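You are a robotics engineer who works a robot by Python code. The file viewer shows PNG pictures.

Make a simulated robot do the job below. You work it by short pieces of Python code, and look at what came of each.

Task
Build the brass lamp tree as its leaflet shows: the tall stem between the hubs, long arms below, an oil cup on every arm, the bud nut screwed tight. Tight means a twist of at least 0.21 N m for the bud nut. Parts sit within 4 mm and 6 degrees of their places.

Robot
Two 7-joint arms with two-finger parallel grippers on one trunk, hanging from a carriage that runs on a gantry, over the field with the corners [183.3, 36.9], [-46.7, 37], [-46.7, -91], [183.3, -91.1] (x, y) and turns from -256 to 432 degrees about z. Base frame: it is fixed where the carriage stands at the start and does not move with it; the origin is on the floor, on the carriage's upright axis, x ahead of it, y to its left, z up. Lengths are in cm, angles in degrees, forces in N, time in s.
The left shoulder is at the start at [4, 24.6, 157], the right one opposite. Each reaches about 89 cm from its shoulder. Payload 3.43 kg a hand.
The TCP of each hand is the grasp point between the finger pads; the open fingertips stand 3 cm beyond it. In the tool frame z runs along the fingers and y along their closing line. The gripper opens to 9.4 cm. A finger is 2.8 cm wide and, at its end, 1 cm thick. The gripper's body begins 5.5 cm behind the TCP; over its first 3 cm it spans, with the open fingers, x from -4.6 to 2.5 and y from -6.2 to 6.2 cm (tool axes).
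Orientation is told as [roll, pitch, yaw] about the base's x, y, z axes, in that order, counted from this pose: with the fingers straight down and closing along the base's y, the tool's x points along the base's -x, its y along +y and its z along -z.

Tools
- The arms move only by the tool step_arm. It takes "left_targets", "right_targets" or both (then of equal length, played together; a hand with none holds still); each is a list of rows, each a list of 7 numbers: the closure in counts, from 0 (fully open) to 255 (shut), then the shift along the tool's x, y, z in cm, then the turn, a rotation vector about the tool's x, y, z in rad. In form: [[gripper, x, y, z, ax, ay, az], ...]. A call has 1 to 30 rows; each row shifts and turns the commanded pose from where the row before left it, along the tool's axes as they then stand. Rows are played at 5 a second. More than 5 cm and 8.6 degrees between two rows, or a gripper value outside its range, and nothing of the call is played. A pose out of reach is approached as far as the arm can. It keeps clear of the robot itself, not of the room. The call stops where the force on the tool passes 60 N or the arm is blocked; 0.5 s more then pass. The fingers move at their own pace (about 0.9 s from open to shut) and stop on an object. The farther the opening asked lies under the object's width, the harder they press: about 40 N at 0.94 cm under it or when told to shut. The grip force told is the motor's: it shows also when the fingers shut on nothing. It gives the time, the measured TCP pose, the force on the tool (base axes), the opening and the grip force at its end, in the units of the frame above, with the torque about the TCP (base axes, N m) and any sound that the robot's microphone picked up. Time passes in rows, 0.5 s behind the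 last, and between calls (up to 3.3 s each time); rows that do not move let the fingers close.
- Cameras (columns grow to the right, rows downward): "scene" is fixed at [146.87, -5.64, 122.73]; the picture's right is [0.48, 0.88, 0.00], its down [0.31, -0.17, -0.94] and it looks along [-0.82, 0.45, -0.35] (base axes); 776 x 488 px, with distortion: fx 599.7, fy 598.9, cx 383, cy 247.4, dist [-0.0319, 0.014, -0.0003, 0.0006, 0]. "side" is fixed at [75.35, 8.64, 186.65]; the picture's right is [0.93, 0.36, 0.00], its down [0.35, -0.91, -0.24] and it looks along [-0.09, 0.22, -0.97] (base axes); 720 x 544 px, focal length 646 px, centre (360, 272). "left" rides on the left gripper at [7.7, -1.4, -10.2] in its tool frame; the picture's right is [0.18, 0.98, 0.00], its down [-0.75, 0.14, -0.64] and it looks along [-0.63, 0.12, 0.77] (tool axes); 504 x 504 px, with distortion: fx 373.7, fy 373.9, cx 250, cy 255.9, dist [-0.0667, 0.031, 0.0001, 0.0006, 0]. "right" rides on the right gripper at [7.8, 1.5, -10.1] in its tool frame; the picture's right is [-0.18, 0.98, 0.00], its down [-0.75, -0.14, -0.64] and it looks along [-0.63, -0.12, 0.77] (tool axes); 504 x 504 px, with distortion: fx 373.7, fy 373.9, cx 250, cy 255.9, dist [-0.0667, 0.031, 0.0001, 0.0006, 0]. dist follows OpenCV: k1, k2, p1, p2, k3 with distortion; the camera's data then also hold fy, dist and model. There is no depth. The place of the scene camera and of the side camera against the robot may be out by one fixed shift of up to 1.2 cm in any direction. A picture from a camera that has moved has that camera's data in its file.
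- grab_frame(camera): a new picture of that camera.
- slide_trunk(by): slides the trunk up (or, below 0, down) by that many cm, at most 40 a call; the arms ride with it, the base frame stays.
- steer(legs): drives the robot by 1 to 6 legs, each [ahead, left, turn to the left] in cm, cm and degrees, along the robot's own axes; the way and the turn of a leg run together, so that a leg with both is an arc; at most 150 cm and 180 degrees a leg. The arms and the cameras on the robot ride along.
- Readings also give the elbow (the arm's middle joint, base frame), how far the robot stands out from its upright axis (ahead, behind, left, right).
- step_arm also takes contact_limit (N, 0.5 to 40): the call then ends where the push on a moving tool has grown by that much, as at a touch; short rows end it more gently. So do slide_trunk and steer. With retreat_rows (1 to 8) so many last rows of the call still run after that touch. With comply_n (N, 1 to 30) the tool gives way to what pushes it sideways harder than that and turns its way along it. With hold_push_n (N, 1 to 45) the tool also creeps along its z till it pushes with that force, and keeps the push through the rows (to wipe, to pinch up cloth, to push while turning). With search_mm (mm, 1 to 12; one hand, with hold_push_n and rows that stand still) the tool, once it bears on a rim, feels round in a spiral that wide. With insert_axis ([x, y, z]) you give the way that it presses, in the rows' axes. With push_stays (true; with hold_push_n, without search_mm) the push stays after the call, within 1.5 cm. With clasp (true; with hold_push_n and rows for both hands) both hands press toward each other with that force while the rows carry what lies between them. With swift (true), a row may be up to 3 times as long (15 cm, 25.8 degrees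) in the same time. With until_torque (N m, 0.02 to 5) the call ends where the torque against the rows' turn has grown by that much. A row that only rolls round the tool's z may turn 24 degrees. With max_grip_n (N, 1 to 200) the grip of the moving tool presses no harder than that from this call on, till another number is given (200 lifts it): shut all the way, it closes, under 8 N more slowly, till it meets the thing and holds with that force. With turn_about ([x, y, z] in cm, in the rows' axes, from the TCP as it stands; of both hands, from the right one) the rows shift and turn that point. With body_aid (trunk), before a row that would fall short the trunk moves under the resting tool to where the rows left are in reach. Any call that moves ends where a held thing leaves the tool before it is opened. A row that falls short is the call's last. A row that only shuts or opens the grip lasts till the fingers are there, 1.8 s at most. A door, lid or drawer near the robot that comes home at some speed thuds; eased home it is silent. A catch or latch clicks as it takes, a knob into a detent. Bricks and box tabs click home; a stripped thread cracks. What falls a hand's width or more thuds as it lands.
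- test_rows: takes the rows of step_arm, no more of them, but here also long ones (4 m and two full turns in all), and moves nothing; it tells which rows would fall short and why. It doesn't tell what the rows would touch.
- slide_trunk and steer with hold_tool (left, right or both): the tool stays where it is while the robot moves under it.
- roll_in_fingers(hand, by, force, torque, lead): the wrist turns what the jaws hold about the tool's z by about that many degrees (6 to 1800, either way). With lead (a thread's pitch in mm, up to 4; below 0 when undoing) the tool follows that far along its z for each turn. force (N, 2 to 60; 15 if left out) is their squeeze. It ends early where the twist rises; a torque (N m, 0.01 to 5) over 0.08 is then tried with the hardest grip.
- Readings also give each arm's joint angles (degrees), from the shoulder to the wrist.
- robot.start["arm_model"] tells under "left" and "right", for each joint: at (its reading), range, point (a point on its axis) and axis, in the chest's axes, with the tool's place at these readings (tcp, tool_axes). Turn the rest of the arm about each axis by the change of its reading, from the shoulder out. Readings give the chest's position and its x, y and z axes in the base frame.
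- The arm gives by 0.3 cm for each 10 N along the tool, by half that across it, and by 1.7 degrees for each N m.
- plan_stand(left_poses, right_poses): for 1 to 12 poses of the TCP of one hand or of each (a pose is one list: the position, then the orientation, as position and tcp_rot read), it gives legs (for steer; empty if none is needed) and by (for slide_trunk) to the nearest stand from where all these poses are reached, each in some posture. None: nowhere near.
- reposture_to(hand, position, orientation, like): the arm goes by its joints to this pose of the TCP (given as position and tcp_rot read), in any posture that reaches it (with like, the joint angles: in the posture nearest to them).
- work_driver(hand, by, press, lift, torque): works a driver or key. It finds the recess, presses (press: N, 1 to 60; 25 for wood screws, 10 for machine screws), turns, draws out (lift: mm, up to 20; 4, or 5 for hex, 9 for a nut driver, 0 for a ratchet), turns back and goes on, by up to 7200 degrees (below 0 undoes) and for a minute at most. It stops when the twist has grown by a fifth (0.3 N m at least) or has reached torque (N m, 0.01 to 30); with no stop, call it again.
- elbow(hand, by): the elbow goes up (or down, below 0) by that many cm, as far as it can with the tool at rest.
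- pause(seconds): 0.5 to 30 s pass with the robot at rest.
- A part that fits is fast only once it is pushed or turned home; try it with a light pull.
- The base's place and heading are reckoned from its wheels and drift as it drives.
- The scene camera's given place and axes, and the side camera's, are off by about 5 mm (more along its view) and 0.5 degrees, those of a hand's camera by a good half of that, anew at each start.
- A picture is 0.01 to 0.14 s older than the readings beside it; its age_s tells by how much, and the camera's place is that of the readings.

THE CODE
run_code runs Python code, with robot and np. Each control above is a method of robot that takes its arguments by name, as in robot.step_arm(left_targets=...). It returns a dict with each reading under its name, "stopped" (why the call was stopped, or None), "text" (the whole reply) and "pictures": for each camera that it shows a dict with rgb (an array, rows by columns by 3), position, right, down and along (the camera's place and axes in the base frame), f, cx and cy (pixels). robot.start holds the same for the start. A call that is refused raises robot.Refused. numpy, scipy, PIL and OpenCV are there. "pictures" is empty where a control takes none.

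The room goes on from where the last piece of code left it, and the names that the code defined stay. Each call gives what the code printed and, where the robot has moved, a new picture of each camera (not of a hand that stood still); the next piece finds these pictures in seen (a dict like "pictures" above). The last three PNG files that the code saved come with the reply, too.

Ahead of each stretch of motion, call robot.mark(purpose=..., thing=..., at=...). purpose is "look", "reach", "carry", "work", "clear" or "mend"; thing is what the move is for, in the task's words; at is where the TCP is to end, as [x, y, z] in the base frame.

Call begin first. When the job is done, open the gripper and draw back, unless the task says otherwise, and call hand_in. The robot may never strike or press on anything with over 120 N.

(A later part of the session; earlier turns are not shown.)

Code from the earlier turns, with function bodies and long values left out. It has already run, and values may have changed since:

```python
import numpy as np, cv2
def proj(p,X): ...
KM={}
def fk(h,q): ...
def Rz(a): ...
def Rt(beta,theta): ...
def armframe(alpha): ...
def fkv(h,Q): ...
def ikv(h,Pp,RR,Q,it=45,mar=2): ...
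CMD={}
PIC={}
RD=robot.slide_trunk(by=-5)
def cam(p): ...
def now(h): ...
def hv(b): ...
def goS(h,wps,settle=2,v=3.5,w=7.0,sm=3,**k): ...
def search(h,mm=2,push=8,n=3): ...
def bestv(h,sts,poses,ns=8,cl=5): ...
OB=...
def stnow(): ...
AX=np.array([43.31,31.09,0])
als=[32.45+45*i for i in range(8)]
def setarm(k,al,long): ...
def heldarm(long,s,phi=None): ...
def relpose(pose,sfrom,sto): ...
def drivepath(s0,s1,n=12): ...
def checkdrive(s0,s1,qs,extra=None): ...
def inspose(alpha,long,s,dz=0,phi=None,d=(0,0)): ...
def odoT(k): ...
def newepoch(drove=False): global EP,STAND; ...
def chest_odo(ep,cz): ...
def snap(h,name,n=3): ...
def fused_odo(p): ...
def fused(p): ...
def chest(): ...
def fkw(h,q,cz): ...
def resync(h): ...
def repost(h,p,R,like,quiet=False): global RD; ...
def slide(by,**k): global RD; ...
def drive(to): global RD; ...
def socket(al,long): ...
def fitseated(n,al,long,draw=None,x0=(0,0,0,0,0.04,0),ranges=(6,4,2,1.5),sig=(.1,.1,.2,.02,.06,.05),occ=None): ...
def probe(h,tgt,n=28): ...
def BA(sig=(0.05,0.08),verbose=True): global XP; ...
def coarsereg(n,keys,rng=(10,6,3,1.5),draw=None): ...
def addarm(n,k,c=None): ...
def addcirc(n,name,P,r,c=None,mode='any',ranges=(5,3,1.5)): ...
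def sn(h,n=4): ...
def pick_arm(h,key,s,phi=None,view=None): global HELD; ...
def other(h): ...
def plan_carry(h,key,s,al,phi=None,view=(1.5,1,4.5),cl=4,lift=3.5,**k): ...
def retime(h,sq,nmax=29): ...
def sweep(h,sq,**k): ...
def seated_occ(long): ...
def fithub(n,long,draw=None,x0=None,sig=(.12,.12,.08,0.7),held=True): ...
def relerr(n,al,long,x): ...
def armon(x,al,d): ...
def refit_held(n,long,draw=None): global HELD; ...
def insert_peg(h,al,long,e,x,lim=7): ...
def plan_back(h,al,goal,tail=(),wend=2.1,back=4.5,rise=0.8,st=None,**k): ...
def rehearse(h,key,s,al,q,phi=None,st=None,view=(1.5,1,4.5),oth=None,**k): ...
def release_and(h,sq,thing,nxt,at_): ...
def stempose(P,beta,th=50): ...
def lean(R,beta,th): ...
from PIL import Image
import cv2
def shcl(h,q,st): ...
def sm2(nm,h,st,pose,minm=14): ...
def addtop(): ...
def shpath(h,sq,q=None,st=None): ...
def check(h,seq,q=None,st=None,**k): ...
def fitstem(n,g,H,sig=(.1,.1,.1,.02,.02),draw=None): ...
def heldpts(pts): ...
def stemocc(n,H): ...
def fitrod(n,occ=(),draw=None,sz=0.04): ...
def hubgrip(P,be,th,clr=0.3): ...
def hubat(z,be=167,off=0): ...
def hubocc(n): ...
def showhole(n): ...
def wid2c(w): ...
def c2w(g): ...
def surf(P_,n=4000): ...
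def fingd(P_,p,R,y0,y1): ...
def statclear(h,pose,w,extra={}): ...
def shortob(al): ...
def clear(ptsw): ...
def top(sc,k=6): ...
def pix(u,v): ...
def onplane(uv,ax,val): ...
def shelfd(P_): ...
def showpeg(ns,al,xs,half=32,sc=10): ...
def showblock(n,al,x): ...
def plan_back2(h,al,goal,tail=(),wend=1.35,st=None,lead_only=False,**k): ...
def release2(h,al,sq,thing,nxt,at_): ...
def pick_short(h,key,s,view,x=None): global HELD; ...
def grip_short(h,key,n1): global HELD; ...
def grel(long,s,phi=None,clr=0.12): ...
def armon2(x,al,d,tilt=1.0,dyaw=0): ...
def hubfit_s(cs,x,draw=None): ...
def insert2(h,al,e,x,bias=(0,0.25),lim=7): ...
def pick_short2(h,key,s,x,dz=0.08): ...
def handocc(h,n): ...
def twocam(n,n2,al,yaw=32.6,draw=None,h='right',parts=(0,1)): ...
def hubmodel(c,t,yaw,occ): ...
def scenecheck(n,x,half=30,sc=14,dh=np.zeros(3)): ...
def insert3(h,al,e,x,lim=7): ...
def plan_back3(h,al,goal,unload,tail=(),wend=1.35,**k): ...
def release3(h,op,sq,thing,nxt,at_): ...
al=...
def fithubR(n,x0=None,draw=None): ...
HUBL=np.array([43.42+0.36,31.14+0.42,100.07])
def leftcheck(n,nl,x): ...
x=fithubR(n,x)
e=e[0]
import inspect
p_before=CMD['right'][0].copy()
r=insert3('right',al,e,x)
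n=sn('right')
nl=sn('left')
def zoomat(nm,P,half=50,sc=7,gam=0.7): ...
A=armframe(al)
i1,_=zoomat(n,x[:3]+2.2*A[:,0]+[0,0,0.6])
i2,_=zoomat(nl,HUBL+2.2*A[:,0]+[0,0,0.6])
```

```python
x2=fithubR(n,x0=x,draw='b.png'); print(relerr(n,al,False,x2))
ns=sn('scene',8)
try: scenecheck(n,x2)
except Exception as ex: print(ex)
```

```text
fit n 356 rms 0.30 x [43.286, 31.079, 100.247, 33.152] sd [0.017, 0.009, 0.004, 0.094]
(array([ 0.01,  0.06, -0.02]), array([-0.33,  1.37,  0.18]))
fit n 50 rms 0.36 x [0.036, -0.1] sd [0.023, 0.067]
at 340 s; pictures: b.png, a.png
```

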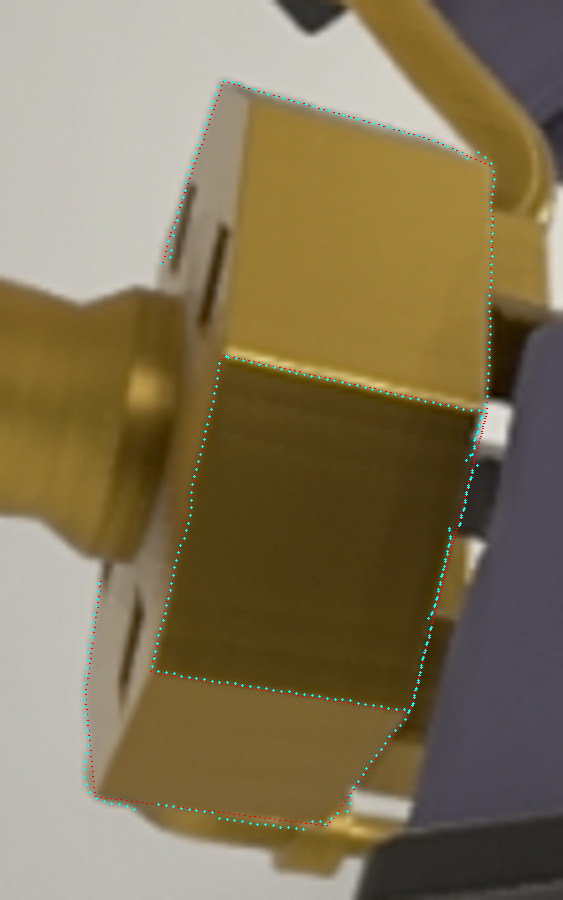

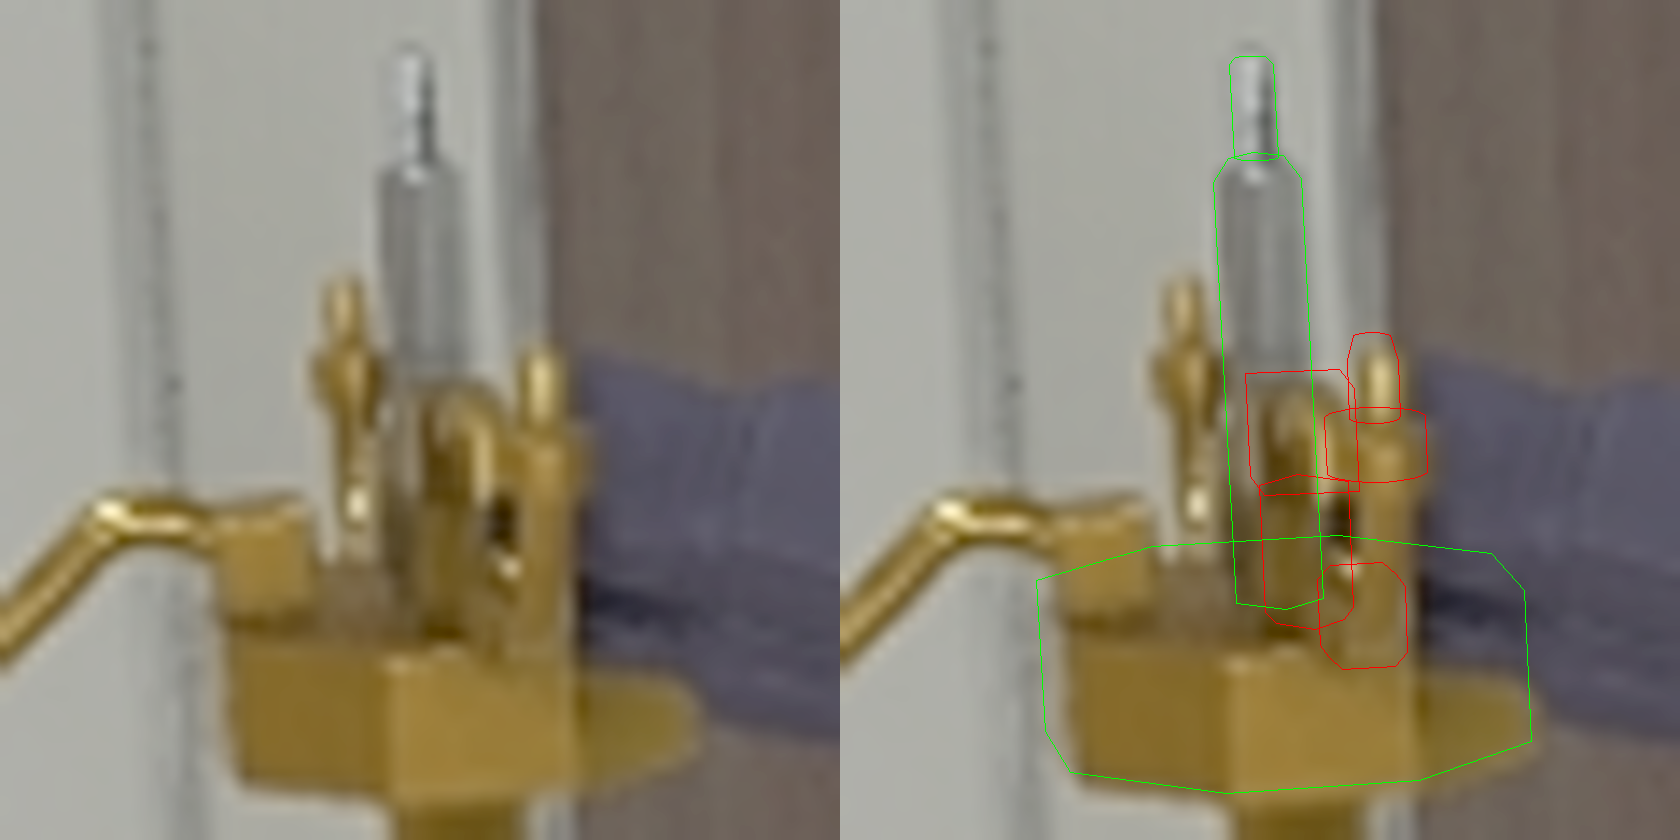

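```python
h='right'; resync(h); p,R=CMD[h]; d=np.array([0.005,0.03,0]); z0=-0.02
r=goS(h,[(p+d,R,255,0.08),(p+d-[0,0,z0+0.3],R,255,0.12),(p+d-[0,0,z0+1.3],R,255,0.3),(p+d-[0,0,z0+1.93],R,255,0.15)],sm=1,contact_limit=7,settle=2)
n=sn('right'); print(relerr(n,al,False,x2))
```

```text
t 341.2 chest z 150.81 
  ! stops so far: 1 
  ! stopped in row 4 (right hand): the force on the tool changed by as much as was asked; the commanded pose now lies on the row's line, as far along as the tool got
  right [ 49.62  32.84 101.81] err [0. 0. 0.] [0. 0. 0.] F [-0.1, 0.4, 1.7] T [-0.02, 0.09, -0.03] w 0.59 39.8 
    q [39.4, 28.7, -101.9, 63.7, -57.9, 80.1, 33.6] elb [74.86, 48.82, 126.53]
(array([ 0.03, -0.02, -0.03]), array([-0.37,  0.96,  0.25]))
at 341 s; pictures: scene, side
```

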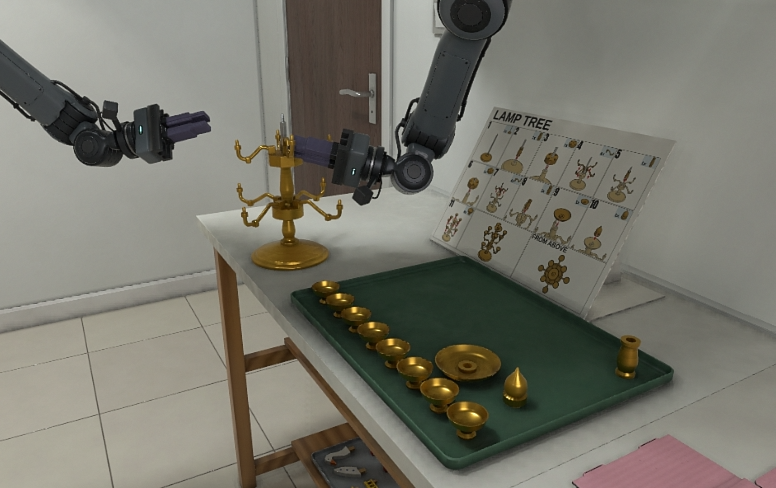

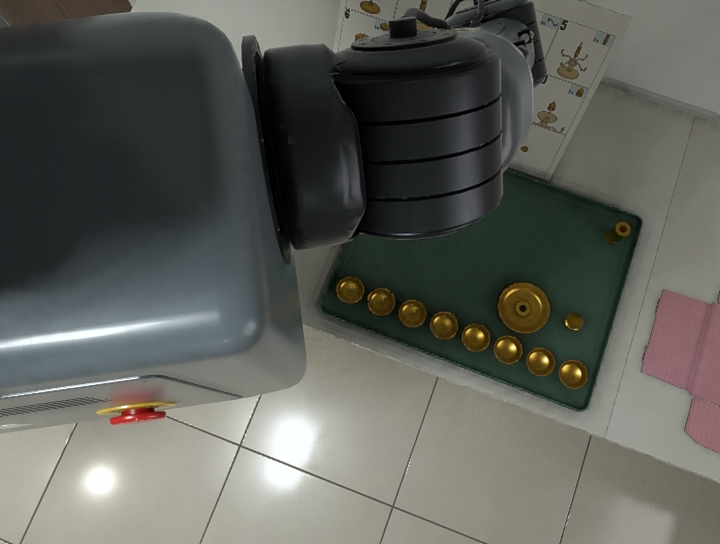

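```python
robot.mark(purpose='work',thing='fourth short arm',at=(CMD['right'][0]-[0,0,1.75]).tolist())
r=search('right',mm=2,push=7)
n=sn('right'); x2=fithubR(n,x0=x2,draw='b.png'); print(relerr(n,al,False,x2))
```

```text
t 346.9 chest z 150.81 
  ! the right tool went since the first touch: [0.16, 0.0, -1.7] 
  ! stops so far: 1 
  ! stopped in row 3 (right hand): it sank and bears again, or is held from two sides; the commanded pose is now the measured one
  right [ 49.79  32.88 100.09] err [0. 0. 0.] [0. 0. 0.] F [0.1, 0.06, 3.1] T [-0.01, 0.01, -0.03] w 0.59 40.4 
    q [39.1, 26.5, -104.6, 59.3, -55.7, 82.6, 33.2] elb [74.01, 48.38, 125.72]
fit n 151 rms 0.21 x [43.315, 31.053, 100.239, 33.023] sd [0.028, 0.013, 0.007, 0.18]
(array([ 0.12,  0.14, -1.78]), array([-0.05,  0.71, -0.5 ]))
at 347 s; pictures: scene, right, side, b.png
```

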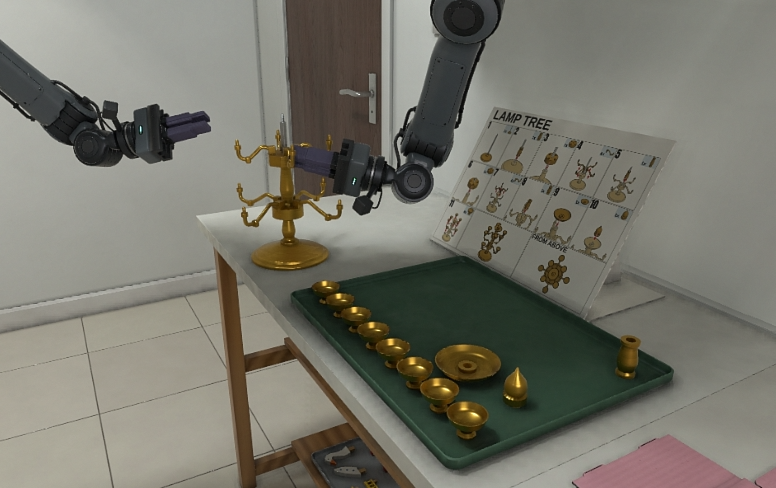

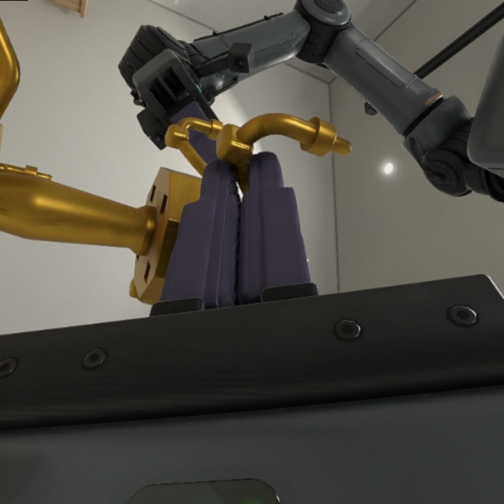

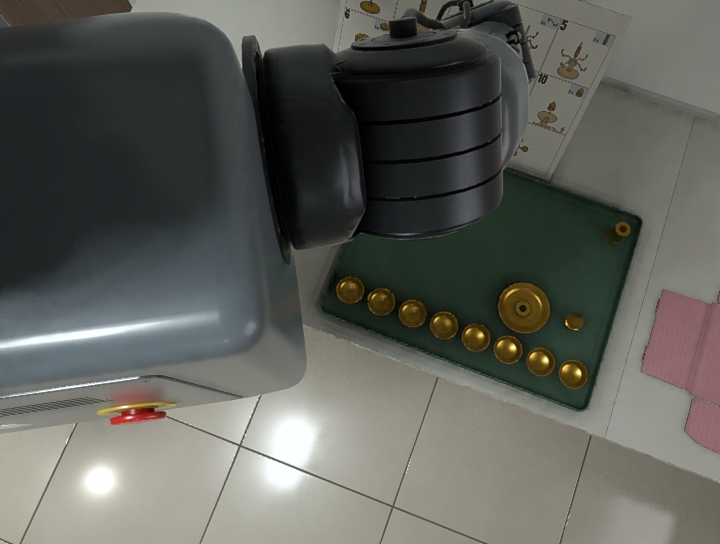

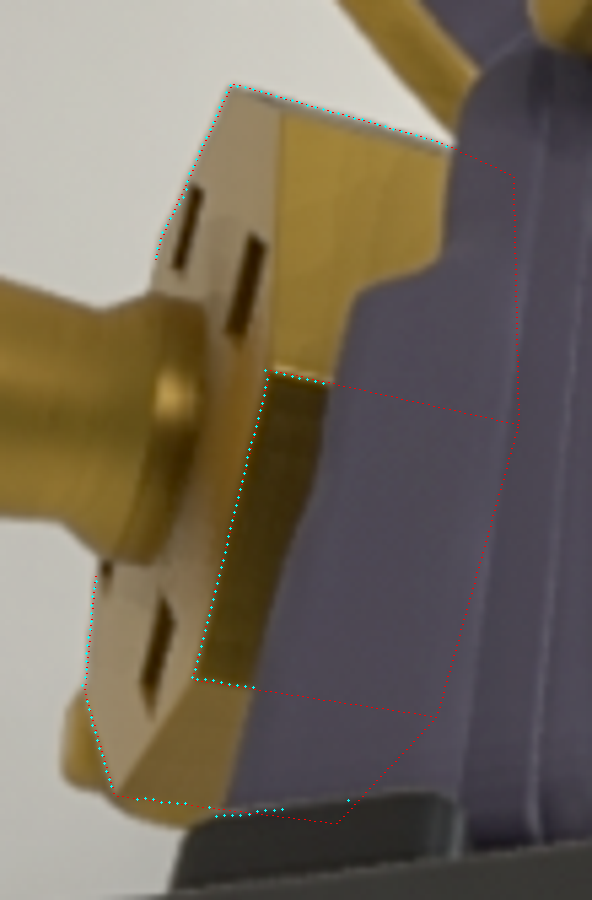

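```python
setarm(('S',3),al,False)
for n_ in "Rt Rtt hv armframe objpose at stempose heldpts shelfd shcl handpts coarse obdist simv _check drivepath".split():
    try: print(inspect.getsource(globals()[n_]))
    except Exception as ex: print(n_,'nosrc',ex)
print(Rt(0,0)); print(stnow()); print(fk('right',np.array(RD['right_joint angles']))[2])
print(KM['right']['rg'])
```

```text
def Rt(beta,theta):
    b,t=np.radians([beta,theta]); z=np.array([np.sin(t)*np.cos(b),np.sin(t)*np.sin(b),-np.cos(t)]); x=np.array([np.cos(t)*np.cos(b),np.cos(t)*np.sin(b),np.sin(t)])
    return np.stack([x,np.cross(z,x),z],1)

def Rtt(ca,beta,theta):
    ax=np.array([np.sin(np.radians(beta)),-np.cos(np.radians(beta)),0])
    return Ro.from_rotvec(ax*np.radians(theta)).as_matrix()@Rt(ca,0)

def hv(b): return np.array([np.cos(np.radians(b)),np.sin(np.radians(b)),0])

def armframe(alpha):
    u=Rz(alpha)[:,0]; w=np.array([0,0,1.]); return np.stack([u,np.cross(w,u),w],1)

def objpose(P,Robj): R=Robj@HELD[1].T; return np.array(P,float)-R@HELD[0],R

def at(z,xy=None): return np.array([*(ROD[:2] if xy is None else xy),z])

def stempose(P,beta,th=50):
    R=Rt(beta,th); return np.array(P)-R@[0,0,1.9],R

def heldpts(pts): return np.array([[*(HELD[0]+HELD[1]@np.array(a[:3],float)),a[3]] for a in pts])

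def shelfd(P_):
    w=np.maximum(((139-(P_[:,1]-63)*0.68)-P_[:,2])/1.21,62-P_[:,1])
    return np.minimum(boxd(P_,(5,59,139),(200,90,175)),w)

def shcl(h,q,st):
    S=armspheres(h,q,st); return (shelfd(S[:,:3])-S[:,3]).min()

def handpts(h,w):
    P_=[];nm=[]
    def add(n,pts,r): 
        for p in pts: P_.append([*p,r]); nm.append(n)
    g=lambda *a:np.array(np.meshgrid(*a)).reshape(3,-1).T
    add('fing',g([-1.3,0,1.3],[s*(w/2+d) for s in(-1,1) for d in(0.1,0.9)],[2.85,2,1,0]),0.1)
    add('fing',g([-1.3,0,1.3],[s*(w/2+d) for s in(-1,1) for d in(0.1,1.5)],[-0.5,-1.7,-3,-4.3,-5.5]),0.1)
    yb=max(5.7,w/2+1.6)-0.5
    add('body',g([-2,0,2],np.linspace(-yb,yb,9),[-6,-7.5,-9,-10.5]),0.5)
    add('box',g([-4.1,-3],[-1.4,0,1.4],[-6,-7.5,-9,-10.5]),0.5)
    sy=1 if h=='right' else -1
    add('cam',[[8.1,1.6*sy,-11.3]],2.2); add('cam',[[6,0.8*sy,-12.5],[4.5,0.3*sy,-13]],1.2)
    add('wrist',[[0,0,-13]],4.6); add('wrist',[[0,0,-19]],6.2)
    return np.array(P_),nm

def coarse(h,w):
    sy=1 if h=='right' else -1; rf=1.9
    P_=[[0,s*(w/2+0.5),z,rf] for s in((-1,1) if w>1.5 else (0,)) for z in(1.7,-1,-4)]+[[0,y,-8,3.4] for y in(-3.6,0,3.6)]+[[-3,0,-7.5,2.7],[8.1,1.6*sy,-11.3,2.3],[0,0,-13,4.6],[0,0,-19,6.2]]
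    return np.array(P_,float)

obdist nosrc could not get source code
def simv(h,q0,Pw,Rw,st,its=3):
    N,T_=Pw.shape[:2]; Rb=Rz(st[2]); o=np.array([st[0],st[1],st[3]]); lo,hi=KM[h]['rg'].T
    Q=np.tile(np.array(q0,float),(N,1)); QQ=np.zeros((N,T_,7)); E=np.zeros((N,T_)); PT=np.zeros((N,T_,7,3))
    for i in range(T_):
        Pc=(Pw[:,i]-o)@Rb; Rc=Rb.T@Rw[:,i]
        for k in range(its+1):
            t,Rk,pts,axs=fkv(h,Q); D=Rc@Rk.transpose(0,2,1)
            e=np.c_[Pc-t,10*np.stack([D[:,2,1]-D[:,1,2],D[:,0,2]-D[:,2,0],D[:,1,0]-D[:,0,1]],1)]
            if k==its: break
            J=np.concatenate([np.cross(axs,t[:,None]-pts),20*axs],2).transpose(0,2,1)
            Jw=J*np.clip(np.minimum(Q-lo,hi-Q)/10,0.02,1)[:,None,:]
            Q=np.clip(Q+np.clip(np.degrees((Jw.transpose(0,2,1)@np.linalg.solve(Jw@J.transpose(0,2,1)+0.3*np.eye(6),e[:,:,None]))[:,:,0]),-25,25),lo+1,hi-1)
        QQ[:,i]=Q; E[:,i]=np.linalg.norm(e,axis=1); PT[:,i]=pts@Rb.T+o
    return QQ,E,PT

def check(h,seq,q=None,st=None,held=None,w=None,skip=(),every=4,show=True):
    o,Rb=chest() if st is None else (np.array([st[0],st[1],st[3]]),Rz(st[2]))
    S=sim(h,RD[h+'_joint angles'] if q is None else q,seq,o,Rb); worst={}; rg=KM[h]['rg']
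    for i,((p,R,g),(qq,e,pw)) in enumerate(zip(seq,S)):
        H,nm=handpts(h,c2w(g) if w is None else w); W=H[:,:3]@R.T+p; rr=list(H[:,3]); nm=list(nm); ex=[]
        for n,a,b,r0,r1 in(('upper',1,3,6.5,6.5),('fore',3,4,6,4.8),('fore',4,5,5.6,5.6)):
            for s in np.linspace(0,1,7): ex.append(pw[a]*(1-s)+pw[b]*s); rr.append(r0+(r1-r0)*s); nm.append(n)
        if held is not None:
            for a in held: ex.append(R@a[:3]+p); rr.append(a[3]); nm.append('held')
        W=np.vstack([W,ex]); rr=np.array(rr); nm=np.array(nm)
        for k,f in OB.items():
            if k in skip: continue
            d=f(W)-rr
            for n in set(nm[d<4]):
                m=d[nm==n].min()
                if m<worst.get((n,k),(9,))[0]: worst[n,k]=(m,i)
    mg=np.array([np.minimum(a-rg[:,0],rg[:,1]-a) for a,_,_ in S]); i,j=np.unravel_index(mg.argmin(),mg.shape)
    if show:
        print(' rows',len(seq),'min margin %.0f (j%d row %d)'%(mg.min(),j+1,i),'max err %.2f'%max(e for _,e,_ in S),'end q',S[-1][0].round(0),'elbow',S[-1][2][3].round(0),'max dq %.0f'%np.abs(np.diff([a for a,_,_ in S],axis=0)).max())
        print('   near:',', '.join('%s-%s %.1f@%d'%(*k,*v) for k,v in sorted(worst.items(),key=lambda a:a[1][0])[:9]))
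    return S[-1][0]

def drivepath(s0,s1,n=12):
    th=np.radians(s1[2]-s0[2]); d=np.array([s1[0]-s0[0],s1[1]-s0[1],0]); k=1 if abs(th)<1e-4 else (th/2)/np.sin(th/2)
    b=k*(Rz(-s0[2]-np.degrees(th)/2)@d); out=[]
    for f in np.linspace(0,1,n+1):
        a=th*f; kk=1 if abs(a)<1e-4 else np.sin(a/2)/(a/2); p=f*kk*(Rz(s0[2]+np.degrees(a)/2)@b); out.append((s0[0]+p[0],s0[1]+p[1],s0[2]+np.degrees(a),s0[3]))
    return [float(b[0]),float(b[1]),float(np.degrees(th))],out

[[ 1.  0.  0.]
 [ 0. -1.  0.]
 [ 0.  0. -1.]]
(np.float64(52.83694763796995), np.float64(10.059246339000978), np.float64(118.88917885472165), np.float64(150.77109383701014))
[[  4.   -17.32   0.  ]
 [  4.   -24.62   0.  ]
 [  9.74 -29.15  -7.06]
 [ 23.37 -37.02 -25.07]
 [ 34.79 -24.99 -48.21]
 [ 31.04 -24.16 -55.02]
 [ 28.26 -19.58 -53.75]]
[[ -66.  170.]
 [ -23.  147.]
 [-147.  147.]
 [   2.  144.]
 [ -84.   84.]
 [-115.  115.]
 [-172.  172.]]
at 347 s; pictures: none, as the robot has not moved
```

```python
CUPS=np.array([(66.23,28.52),(71.64,28.5),(77.06,28.48),(82.46,28.45),(87.8,28.35),(93.3,28.35),(98.73,28.34),(104.15,28.32)])
keyp={'stem2':(104.35,53.36,85),'dish':(93.8,36.1,83.6),'nut':(103.3,36.2,84),'cup0':(66.2,28.5,85.3),'cup7':(104.15,28.3,85.3),'rodHi':(43.35,31.1,115),'rodLo':(43.35,31.1,104.8)}
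for i,a in enumerate(als):
    long=i%2==0; keyp['c%d'%round(a)]=tuple(AX[:2]+(11.66 if long else 8.15)*hv(a)[:2])+((97 if long else 107)+2,)
for st in [stnow(),(*stnow()[:3],160)]:
    print(np.round(st,1))
    for k,p in keyp.items():
        sm2(k,'right',st,(p,Rt(st[2],0)),minm=10)
```

```text
[ 52.8  10.1 118.9 150.8]
stem2 [28, 72, -114, 62, -6, 12, -84] m33 s7 | [-23, 62, -21, 57, -38, 0, -123] m43 s16 | [6, 9, 80, 62, 14, -72, 87] m32 s20
dish [26, 70, -126, 90, 9, -18, -81] m21 s8 | [-29, 70, -54, 90, -6, -17, -100] m37 s17 | [-53, 32, 13, 88, -34, -29, -143] m13 s20 | [25, -10, 117, 88, 40, -62, 27] m13 s20
nut [22, 71, -131, 79, 17, -6, -79] m16 s9 | [-32, 73, -57, 79, 0, -4, -99] m34 s16 | [-8, -6, 94, 78, -25, -71, 110] m17 s20 | [21, 7, 120, 74, 48, -60, 14] m27 s20
cup0 [36, 43, -123, 106, -18, -51, -52] m24 s9 | [1, 50, -79, 106, -16, -56, -83] m38 s18 | [-27, 41, -46, 106, -9, -59, -114] m38 s20 | [-48, -12, -1, 106, 15, -56, 159] m11 s20
cup7 [13, 70, -132, 82, 28, -12, -82] m15 s11 | [-41, 72, -60, 83, 12, -7, -101] m25 s18 | [-10, -10, 105, 81, -37, -70, 110] m13 s20 | [18, 7, 129, 79, 48, -65, 4] m18 s20
rodHi [97, 2, -115, 130, -67, -10, 34] m14 s-2
rodLo [84, 0, -126, 118, -60, -21, 24] m21 s-1
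c32 [60, 33, -111, 118, -67, -40, -9] m17 s-1 | [-24, 17, -32, 121, 16, -93, -160] m12 s20 | [-27, 10, -20, 121, -17, -93, -141] m22 s20 | [-27, 6, -15, 121, -31, -93, -132] m22 s20 | [-26, 0, -9, 119, -52, -95, -120] m20 s20
c77 [94, 13, -126, 122, -57, -15, 14] m21 s-5 | [81, 20, -112, 121, -72, -20, 10] m12 s-5
c122 [78, 5, -124, 93, -56, -14, -2] m23 s-2 | [1, 2, -43, 98, 17, -97, -155] m17 s20 | [-2, -1, -32, 98, -16, -97, -131] m18 s20 | [-1, -9, -20, 93, -60, -100, -100] m14 s20
c167 [88, -4, -117, 108, -64, -10, 20] m19 s0
c212 [67, -13, -119, 91, -67, -23, 15] m10 s7 | [5, 1, -74, 95, 40, -98, -146] m17 s20 | [0, 1, -62, 98, 0, -97, -118] m18 s20 | [-3, -4, -51, 95, -38, -98, -91] m17 s20
c257 [82, -11, -117, 120, -71, -19, 40] m12 s3
c302 [66, -6, -131, 117, -66, -39, 33] m16 s5 | [2, 26, -89, 119, 43, -94, -134] m21 s20 | [-10, 26, -68, 121, -3, -93, -107] m22 s20 | [-15, 23, -58, 120, -27, -93, -93] m22 s20 | [-19, 18, -50, 119, -46, -94, -82] m21 s20
c347 
[ 52.8  10.1 118.9 160. ]
stem2 [12, 43, -108, 15, 1, 30, -77] m13 s14 | [6, 30, 72, 13, -4, -43, 109] m11 s15
dish [20, 52, -129, 65, 12, -11, -69] m18 s10 | [-19, 54, -57, 66, -8, -10, -107] m47 s20 | [-10, -10, 78, 65, -13, -53, 112] m13 s20
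nut [7, 54, -121, 51, 18, 1, -71] m26 s14 | [-26, 51, -44, 51, -12, 3, -118] m40 s20 | [-20, 9, 68, 48, -30, -44, 136] m32 s20 | [7, 6, 111, 51, 14, -53, 58] m29 s20
cup0 [25, 35, -117, 84, -11, -42, -60] m30 s10 | [4, 39, -86, 84, -10, -45, -86] m60 s17 | [-22, 30, -46, 84, -4, -47, -124] m44 s20 | [-37, -13, 6, 84, 9, -45, 161] m10 s20
cup7 [3, 53, -128, 56, 27, -7, -69] m19 s15 | [-31, 54, -59, 58, 4, 1, -108] m35 s20 | [-18, -1, 87, 55, -29, -50, 115] m22 s20 | [12, 11, 136, 56, 27, -51, 20] m11 s20
rodHi [84, 1, -124, 119, -62, -21, 24] m22 s-1
rodLo [60, 9, -117, 102, -65, -35, 2] m19 s1 | [-11, 12, -49, 107, -2, -91, -129] m24 s20 | [-12, 10, -41, 106, -31, -91, -107] m24 s20
c32 [51, 31, -113, 102, -50, -41, -27] m34 s-0 | [26, 36, -80, 100, -60, -53, -46] m24 s8 | [0, 29, -45, 100, -61, -67, -72] m23 s19 | [-16, 19, -28, 103, -40, -76, -108] m39 s20
c77 [80, 12, -130, 109, -52, -22, 3] m17 s-4 | [-9, 12, -42, 112, 21, -98, -158] m14 s17 | [-15, 1, -23, 111, -31, -98, -127] m17 s17
c122 [62, 4, -121, 76, -52, -19, -17] m26 s2 | [35, 11, -75, 72, -67, -50, -47] m17 s9 | [12, 5, -42, 75, -54, -75, -86] m28 s18 | [0, 0, -38, 82, 3, -82, -146] m23 s20
c167 [78, -6, -125, 96, -57, -16, 11] m17 s2 | [-2, 2, -50, 101, 2, -98, -131] m17 s20 | [-4, 0, -44, 100, -18, -98, -118] m17 s20 | [-5, -11, -28, 94, -67, -103, -86] m12 s19
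c212 [51, -11, -118, 73, -60, -31, -5] m12 s10 | [25, -2, -79, 71, -65, -63, -39] m19 s18 | [10, 0, -64, 76, -46, -78, -71] m23 s20 | [3, 0, -61, 80, -19, -81, -100] m23 s20
c257 [68, -8, -123, 107, -67, -30, 26] m15 s4 | [-2, 14, -72, 111, 19, -98, -126] m17 s20 | [-9, 11, -59, 112, -15, -98, -105] m17 s20 | [-15, 2, -43, 108, -57, -101, -80] m14 s20
c302 [55, -1, -135, 101, -52, -42, 12] m12 s5 | [4, 24, -75, 102, -44, -76, -61] m39 s20 | [-10, 23, -70, 104, 7, -79, -116] m36 s20 | [-39, -11, -38, 99, 61, -55, 150] m12 s20
c347 [69, 12, -128, 121, -62, -38, 16] m19 s-2 | [-6, 29, -70, 122, 49, -95, -157] m15 s20 | [-17, 26, -54, 124, 18, -93, -139] m20 s20 | [-22, 22, -44, 124, -6, -93, -126] m20 s20
at 347 s; pictures: none, as the robot has not moved
```

```python
import itertools,time
t0=time.time()
sts=[(x_,y_,hd,z_) for x_ in(35,45,55,65) for y_ in(-18,-10,-2,6) for hd in(60,75,90,105,120) for z_ in(152,161)]
ks=['stem2','cup0','cup7','rodHi','c122','c167','c212','c302','c347']
res=[]
for hd in(60,75,90,105,120):
    S=[s for s in sts if s[2]==hd]
    poses=[(keyp[k],Rt(hd+d_,0)) for k in ks for d_ in(-90,)]
    mg,Q=bestv('right',S,poses,ns=8,cl=5)
    for s,m,q in zip(S,mg,Q): res.append((m.min(),s,m,q))
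res.sort(key=lambda a:-a[0])
for a in res[:25]: print(a[1],a[2].round(0))
print(time.time()-t0)
```

```text
(55, -2, 120, 152) [25. 48. 50. 23. 23. 22. 19. 22. 19.]
(65, -2, 120, 152) [48. 46. 44. 23. 14. 14.  7. 20. 22.]
(55, 6, 105, 152) [42. 48. 53. 17. 16.  9.  6. 21.  5.]
(35, -18, 60, 152) [-1. -1. -1. -1. -1. -1. -1. 17.  8.]
(35, -18, 60, 161) [-1. -1. -1. -1. -1. -1. -1. 15.  7.]
(35, -10, 60, 152) [-1. 22. -1.  2. -1. -1.  7. 21.  8.]
(35, -10, 60, 161) [-1. -1. -1.  7. -1. -1.  4. 24. 19.]
(35, -2, 60, 152) [-1. 36. -1. 13. -1.  8. 17. 20. 22.]
(35, -2, 60, 161) [-1. 21. -1. 14. -1.  8. 15. 31. 21.]
(35, 6, 60, 152) [-1. 38. -1. 15.  7.  6. 20. 23. 21.]
(35, 6, 60, 161) [-1. 40. -1. 17. -1. 19. 24. 38. 21.]
(45, -18, 60, 152) [-1. -1. -1. -1. -1. -1. -1.  6. -1.]
(45, -18, 60, 161) [-1. -1. -1. -1. -1. -1. -1.  4. -1.]
(45, -10, 60, 152) [-1. 17. -1. -1. -1. -1. -1. 16.  8.]
(45, -10, 60, 161) [-1. -1. -1. -1. -1. -1. -1. 16.  7.]
(45, -2, 60, 152) [-1. 31. -1. -1. -1. -1. -1. 20. 11.]
(45, -2, 60, 161) [-1. 17. -1.  9. -1. -1. -1. 26. 17.]
(45, 6, 60, 152) [-1. 37. 34.  2. -1.  7. 14. 21. 13.]
(45, 6, 60, 161) [-1. 33. -1. 10. -1.  8. 12. 36. 18.]
(55, -18, 60, 152) [-1. -1. -1. -1. -1. -1. -1. -1. -1.]
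(55, -18, 60, 161) [-1. -1. -1. -1. -1. -1. -1. -1. -1.]
(55, -10, 60, 152) [-1.  8. -1. -1. -1. -1. -1.  7. -1.]
(55, -10, 60, 161) [-1. -1. -1. -1. -1. -1. -1.  4. -1.]
(55, -2, 60, 152) [-1. 22. 33. -1. -1. -1. -1. 17.  8.]
(55, -2, 60, 161) [-1.  5. -1. -1. -1. -1. -1. 15.  9.]
3.9626550674438477
at 347 s; pictures: none, as the robot has not moved
```

```python
t0=time.time(); res=[]
ks=['stem2','cup0','cup7','rodHi','c77','c122','c167','c212','c257','c302','c347']
for hd in(85,95,105,115,125,135):
    S=[(x_,y_,hd,z_) for x_ in(42,48,54,60,66) for y_ in(-12,-7,-2,3,8) for z_ in(150,156,162)]
    poses=[(keyp[k],Rt(hd-90,0)) for k in ks]
    mg,Q=bestv('right',S,poses,ns=10,cl=5)
    for s,m,q in zip(S,mg,Q): res.append((m.min(),s,m,q))
res.sort(key=lambda a:-a[0])
for a in res[:25]: print(a[1],a[2].round(0))
print(time.time()-t0)
```

```text
(66, -12, 135, 150) [28. 40. 56. 21. 22. 24. 22. 22. 23. 23. 21.]
(54, -2, 115, 150) [28. 45. 61. 24. 23. 23. 22. 18. 22. 20. 19.]
(60, -7, 135, 150) [38. 44. 53. 21. 21. 23. 22. 22. 22. 22. 17.]
(66, -7, 135, 156) [20. 51. 54. 22. 24. 28. 23. 17. 23. 27. 23.]
(66, -7, 125, 150) [44. 41. 52. 23. 22. 19. 21. 13. 22. 22. 22.]
(48, 3, 105, 150) [21. 43. 67. 18. 23. 22. 20. 14. 18. 21. 12.]
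(60, -7, 115, 150) [24. 36. 59. 23. 22. 17. 18. 11. 22. 21. 23.]
(60, -2, 125, 156) [22. 55. 43. 23. 23. 24. 22. 13. 21. 28. 11.]
(66, -2, 135, 156) [42. 55. 53. 23. 11. 24. 22. 20. 22. 27. 11.]
(66, 3, 135, 162) [25. 54. 52. 11. 20. 27. 21. 15. 20. 35. 21.]
(66, 8, 135, 162) [40. 51. 50. 11. 20. 27. 17. 11. 20. 34. 21.]
(60, 8, 125, 162) [24. 54. 51. 11. 20. 25. 19. 13. 20. 39. 22.]
(66, -2, 125, 150) [48. 41. 48. 23. 23. 18. 19. 10. 19. 20. 22.]
(54, -2, 105, 150) [16. 42. 63. 24. 23. 17. 14.  9. 17. 19. 22.]
(66, -2, 125, 156) [37. 50. 51. 22. 23. 18. 18.  9. 20. 27. 22.]
(60, -2, 115, 150) [45. 46. 54. 24.  3. 19. 16.  9. 17. 19. 22.]
(54, 3, 95, 150) [30. 46. 56. 13. 19.  7.  5.  2.  7. 17. 21.]
(60, -2, 105, 150) [37. 42. 56. 17. 21.  6.  6.  2.  9. 18. 22.]
(42, -12, 85, 150) [-1. 34.  8. 23. 21. -1. 11. 11. 22. 22. 23.]
(42, -12, 85, 156) [-1. 39. -1. 22. 20. -1. 10. 13. 21. 26. 23.]
(42, -12, 85, 162) [-1. 24. -1. 21. 17. -1. 10. 10. 21. 32. 23.]
(42, -7, 85, 150) [-1. 35. 35. 23. 22. 10. 13. 16. 21. 21. 23.]
(42, -7, 85, 156) [-1. 43. -1. 22. 21. -1. 13. 14. 20. 27. 23.]
(42, -7, 85, 162) [-1. 38. -1. 21. 19. -1. 13. 14. 20. 35. 23.]
(42, -2, 85, 150) [-1. 38. 46. 24. 22. 14. 13. 17. -1. 20. 22.]
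17.967975616455078
at 347 s; pictures: none, as the robot has not moved
```

```python
E_=(56,-3.5,118.9,150.8)
for k,p in keyp.items():
    sm2(k,'right',E_,(p,Rt(-28,0)),minm=12)
sm2('stem2 D','right',stnow(),(keyp['stem2'],Rt(-28,0)))
ns=sn('scene',8); nd=sn('side',8)
a,_=zoomat(ns,[99,40,82],half=110,sc=4); b,_=zoomat(nd,[99,43,82],half=88,sc=5)
Image.fromarray(np.hstack([a,b])).save('a.png')
```

```text
stem2 [36, 55, -111, 30, -20, 29, 59] m28 s18 | [11, 36, 43, 24, -30, -54, -59] m22 s20 | [13, 27, 59, 34, -3, -63, -93] m32 s20
dish [41, 68, -124, 82, -9, -8, 70] m23 s18 | [-24, 61, -27, 80, -34, -18, 38] m42 s20 | [-18, 4, 50, 79, -40, -64, -44] m27 s20
nut [35, 71, -125, 72, -1, 3, 68] m22 s20 | [-28, 64, -25, 69, -31, -5, 33] m38 s20 | [-12, 8, 67, 68, -37, -66, -65] m31 s20
cup0 [44, 46, -112, 97, -34, -36, 96] m35 s16 | [10, 47, -65, 96, -42, -47, 72] m42 s20 | [-21, 26, -18, 97, -37, -63, 28] m45 s20 | [-29, 0, -1, 99, 0, -70, -32] m23 s20
cup7 [32, 75, -130, 82, 7, -5, 66] m17 s20 | [-42, 71, -31, 81, -15, -6, 41] m24 s20 | [-25, 6, 65, 76, -53, -58, -47] m29 s20 | [29, 8, 119, 75, 55, -54, 155] m17 s20
rodHi 
rodLo [79, 17, -114, 103, -66, -16, 142] m18 s9
c32 [71, 35, -113, 102, -59, -22, 121] m25 s8 | [0, 11, -34, 101, 63, -101, -62] m14 s20 | [-7, 5, -19, 105, 21, -97, -35] m18 s20 | [-9, -2, -5, 105, -23, -97, -6] m18 s20
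c77 [92, 22, -122, 103, -59, -4, 136] m25 s7
c122 [82, 3, -130, 72, -49, 3, 130] m17 s12 | [16, -7, -30, 76, 33, -93, -36] m16 s20 | [14, -6, -24, 78, 4, -93, -12] m17 s20 | [16, -7, -17, 76, -32, -93, 17] m16 s20
c167 [94, 2, -124, 93, -56, 2, 147] m23 s12 | [82, 7, -108, 90, -71, -8, 139] m13 s11
c212 [69, -3, -112, 79, -66, -17, 139] m18 s16 | [9, -6, -53, 84, 41, -96, -20] m17 s20 | [5, -6, -41, 87, -11, -95, 19] m17 s20 | [7, -10, -32, 83, -47, -96, 46] m13 s20
c257 
c302 [59, 20, -109, 110, -72, -37, 146] m12 s13 | [-8, 17, -53, 114, 35, -96, -13] m19 s20 | [-15, 13, -39, 115, 0, -95, 8] m20 s20 | [-19, 5, -26, 114, -39, -96, 32] m19 s20
c347 [96, 21, -129, 124, -55, -15, 153] m18 s7
stem2 D [32, 71, -120, 62, -4, 12, 65] m27 s7 | [-19, 66, -33, 59, -33, 3, 31] m47 s14 | [-17, 27, 51, 53, -52, -50, -38] m32 s20
at 347 s; pictures: a.png
```

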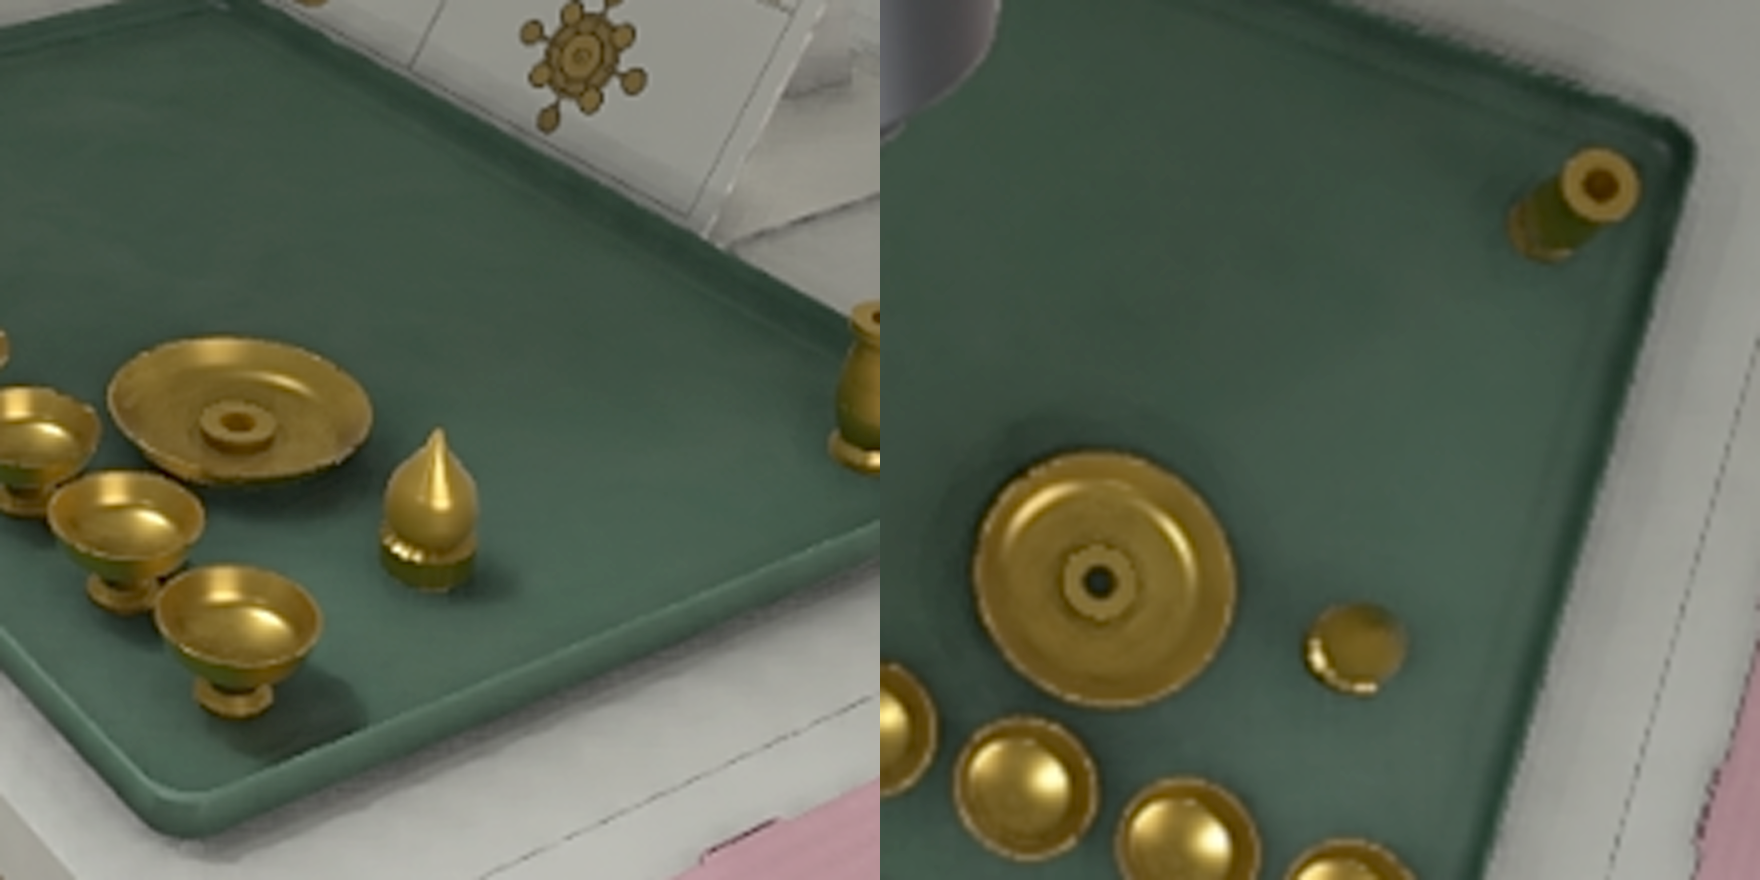

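```python
def simN(h,Q0,Pc_,Rc_,its=2):
    N,T_=Pc_.shape[:2]; lo,hi=KM[h]['rg'].T; Q=np.array(Q0,float); QQ=np.zeros((N,T_,7)); E=np.zeros((N,T_)); PT=np.zeros((N,T_,7,3))
    for i in range(T_):
        Pc=Pc_[:,i]; Rc=Rc_[:,i]
        for k in range(its+1):
            t,Rk,pts,axs=fkv(h,Q); D=Rc@Rk.transpose(0,2,1)
            e=np.c_[Pc-t,10*np.stack([D[:,2,1]-D[:,1,2],D[:,0,2]-D[:,2,0],D[:,1,0]-D[:,0,1]],1)]
            if k==its: break
            J=np.concatenate([np.cross(axs,t[:,None]-pts),20*axs],2).transpose(0,2,1)
            Jw=J*np.clip(np.minimum(Q-lo,hi-Q)/10,0.02,1)[:,None,:]
            Q=np.clip(Q+np.clip(np.degrees((Jw.transpose(0,2,1)@np.linalg.solve(Jw@J.transpose(0,2,1)+0.3*np.eye(6),e[:,:,None]))[:,:,0]),-25,25),lo+1,hi-1)
        QQ[:,i]=Q; E[:,i]=np.linalg.norm(e,axis=1); PT[:,i]=pts
    return QQ,E,PT
def vline(wps,v=5,w=12):
    W=np.array(wps,float); out=[W[0]]; idx=[0]
    for a,b in zip(W[:-1],W[1:]):
        n=int(np.ceil(max(np.linalg.norm(b[:3]-a[:3])/v,abs(b[3]-a[3])/w,1))); out+=[a+(b-a)*k/n for k in range(1,n+1)]; idx.append(len(out)-1)
    out=np.array(out); return out[:,:3],np.array([Rt(b,0) for b in out[:,3]]),idx
def evalst(sts,wps,seedq,jit=0):
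    Pw,Rw,idx=vline(wps); sts=np.array(sts,float); Rb=np.array([Rz(s) for s in sts[:,2]]); o=sts[:,[0,1,3]]
    Pc=np.einsum('ntj,njk->ntk',Pw[None]-o[:,None],Rb); Rc=np.einsum('nji,tjk->ntik',Rb,Rw)
    Q0=np.tile(np.array(seedq,float),(len(sts),1))
    for _ in range(3): Q0,e,_p=ikv('right',Pc[:,0],Rc[:,0],Q0,10)
    QQ,E,PT=simN('right',Q0,Pc,Rc); lo,hi=KM['right']['rg'].T; lo=lo.copy(); lo[1]=-20; lo[3]=8; lo[5]=-114
    mg=np.minimum(QQ-lo,hi-QQ); pw=np.einsum('nij,ntkj->ntki',Rb,PT)+o[:,None,None]
    ex=np.stack([pw[:,:,a]*(1-f)+pw[:,:,b]*f for a,b,f in((1,3,.75),(1,3,1),(3,4,.3),(3,4,.6),(3,4,1))],2); W=ex.reshape(-1,3)
    sh=(np.minimum(shelfd(W),OB['leaf'](W)).reshape(ex.shape[:3])-[6.5,6.5,5.8,5.4,5.6]).min((1,2))
    return mg,E.max(1),sh,QQ,idx
RX,RY=43.35,31.1
def seqA(b0,b1):
    return [(104.35,53.36,90,b0),(85,40,105,b0),(55,32,115,b1),(RX,RY,115,b1),(RX,RY,104.8,b1),(RX,RY,112,b1),(60,33,110,b1),(93.8,36.1,92,90),(93.8,36.1,83.7,90),(93.8,36.1,90,90),(55,32,113,b1),(RX,RY,112,b1),(RX,RY,108.5,b1),(RX,RY,113,b1),(60,33,110,b1),(103.3,36.2,92,b0),(103.3,36.2,84,b0),(103.3,36.2,90,b0),(55,32,113,b1),(RX,RY,112,b1),(RX,RY,108.5,b1),(RX,RY,115,b1)]
sts=[(x_,y_,hd,z_) for x_ in(40,46,52,58,64,70) for y_ in(-14,-9,-4,1,6) for hd in(90,100,110,120,130,140) for z_ in(144,150.8,156,162)]
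t0=time.time()
for nm,sq0,b in(('a',[34,62,-118,50,-10,15,-30],90),('a2',[15,62,-90,50,-25,15,-40],90),('b',[-20,55,-20,50,-35,0,-20],20)):
    mg,E,sh,QQ,idx=evalst(sts,seqA(b,b),sq0); m=mg[:,:,:6].min((1,2)); sc=np.minimum(m,2.5*sh)-100*(E>0.3)
    print(nm,time.time()-t0)
    for i in np.argsort(-sc)[:8]: print(sts[i],mg[i].min(0).round(0),'sh %.0f'%sh[i],QQ[i,0].round(0),QQ[i,-1].round(0))
```

```text
a 1.7224388122558594
(70, -4, 130, 162) [ 85.  26.  26.  31.   7.  79. 132.] sh 6 [  30.   53. -113.   39.  -11.   19.  -39.] [ 66.  11. -93.  79. -77. -21.  16.]
(70, -9, 120, 156) [ 92.  16.  27.  27.   5.  88. 121.] sh 12 [  48.   48. -118.   35.  -27.   22.  -51.] [ 77.   1. -97.  70. -79. -10.   8.]
(64, -9, 130, 156) [ 91.  42.  23.  24.   5.  85. 126.] sh 9 [  33.   60. -115.   36.  -12.   28.  -43.] [ 75.  25. -96.  96. -79. -15.  20.]
(70, -9, 130, 156) [ 93.  31.  27.  29.   4.  85. 128.] sh 10 [  40.   61. -115.   46.  -19.   20.  -44.] [ 75.  16. -94.  82. -80. -13.  16.]
(70, -4, 140, 162) [ 73.  40.  31.  25.   4.  76. 138.] sh 4 [  16.   59. -110.   42.    1.   18.  -30.] [ 62.  24. -87.  89. -80. -26.  22.]
(64, -14, 130, 150.8) [ 86.  45.  21.  25.   3.  82. 121.] sh 13 [  42.   62. -118.   34.  -20.   33.  -48.] [ 83.  28. -97.  95. -81.  -7.  16.]
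(70, -14, 130, 150.8) [ 86.  35.  26.  30.   3.  91. 123.] sh 13 [  49.   63. -116.   44.  -27.   24.  -49.] [ 83.  18. -95.  81. -81.  -6.  12.]
(70, 1, 120, 162) [ 91.  12.  26.  32.   2.  75. 125.] sh 5 [  38.   51. -115.   48.  -18.   10.  -47.] [ 62.  -3. -90.  71. -82. -27.  13.]
a2 3.3111493587493896
(70, -9, 110, 150.8) [88.  4. 42. 25.  1. 87. 99.] sh 12 [ 54.  42. -97.  33. -50.  10. -73.] [ 81. -12. -94.  60. -83.  -7.   1.]
(70, -9, 120, 150.8) [ 88.  20.  42.  31.   1.  86. 106.] sh 12 [ 45.  59. -92.  50. -44.   8. -66.] [ 81.   3. -94.  74. -83.  -7.  12.]
(58, -4, 110, 150.8) [88. 27. 35. 21.  1. 84. 95.] sh 11 [ 48.  55. -98.  39. -43.  15. -77.] [ 82.   8. -97. 100. -83.  -9.  22.]
(64, -4, 110, 150.8) [88. 17. 38. 26.  1. 83. 99.] sh 11 [ 48.  55. -94.  50. -46.   6. -73.] [ 82.  -2. -96.  86. -83.  -8.  18.]
(58, 6, 100, 156) [97. 12. 31. 21.  1. 73. 94.] sh 6 [ 45.  50. -98.  47. -39.   5. -78.] [  73.   -8. -102.   97.  -83.  -18.   26.]
(58, 6, 90, 150.8) [88.  3. 30. 20.  1. 80. 88.] sh 9 [ 54.  44. -95.  49. -50.  -0. -84.] [  81.  -17. -100.   96.  -83.   -9.   23.]
(58, 1, 110, 156) [95. 25. 35. 20.  1. 75. 99.] sh 7 [ 40.  54. -98.  41. -34.  13. -73.] [ 73.   5. -98. 100. -83. -18.  25.]
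(58, 1, 100, 150.8) [88. 15. 34. 20.  1. 81. 91.] sh 10 [ 52.  50. -96.  45. -47.   6. -81.] [ 82.  -5. -99.  97. -83.  -9.  23.]
b 4.88651967048645
(52, 6, 100, 162) [34.  6. 82. 16. 46.  8.  5.] sh 19 [  22.   23.   41.   24.   -3.  -55. -142.] [   5.    7.  -65.  108.   30. -106.  -64.]
(64, 1, 100, 162) [46.  3. 86.  6. 51. 10. 21.] sh 19 [  30.   17.   26.   14.   -0.  -48. -130.] [  14.  -14.  -61.   80.   33. -101.  -70.]
(46, -9, 110, 150.8) [70. 43.  3.  9. 12. 68. 84.] sh 9 [  72.   62. -140.   33.  -18.   35.   12.] [  98.   26. -118.  116.  -65.   -3.   88.]
(70, -9, 140, 162) [76. 42. 20.  2.  9. 79. 83.] sh 8 [  13.   45. -107.   10.    0.   36.   42.] [ 66.  28. -92.  86. -75. -20.  86.]
(64, 6, 90, 162) [49.  2. 84.  4. 35.  9. 46.] sh 19 [  33.   12.   14.   12.   -3.  -47. -126.] [   7.  -18.  -59.   80.  -18. -100.  -32.]
(70, -14, 140, 162) [80. 40.  1.  8. 22. 68. 80.] sh 11 [  21.   48. -103.   16.    2.   47.   61.] [  87.   24. -124.   85.  -54.   -0.   92.]
(46, 6, 100, 156) [78. 22.  1.  2. 11. 72. 68.] sh 4 [  40.   39. -143.   10.   -0.   43.   28.] [  83.    7. -114.  121.  -72.  -18.  103.]
(64, -9, 140, 144) [ 1.  1.  1.  3.  1. 79. 61.] sh 6 [-52.  63.  24.  63. -55.  -1. -15.] [ 93.  40. -98. 116. -83.  -0. 106.]
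at 347 s; pictures: none, as the robot has not moved
```

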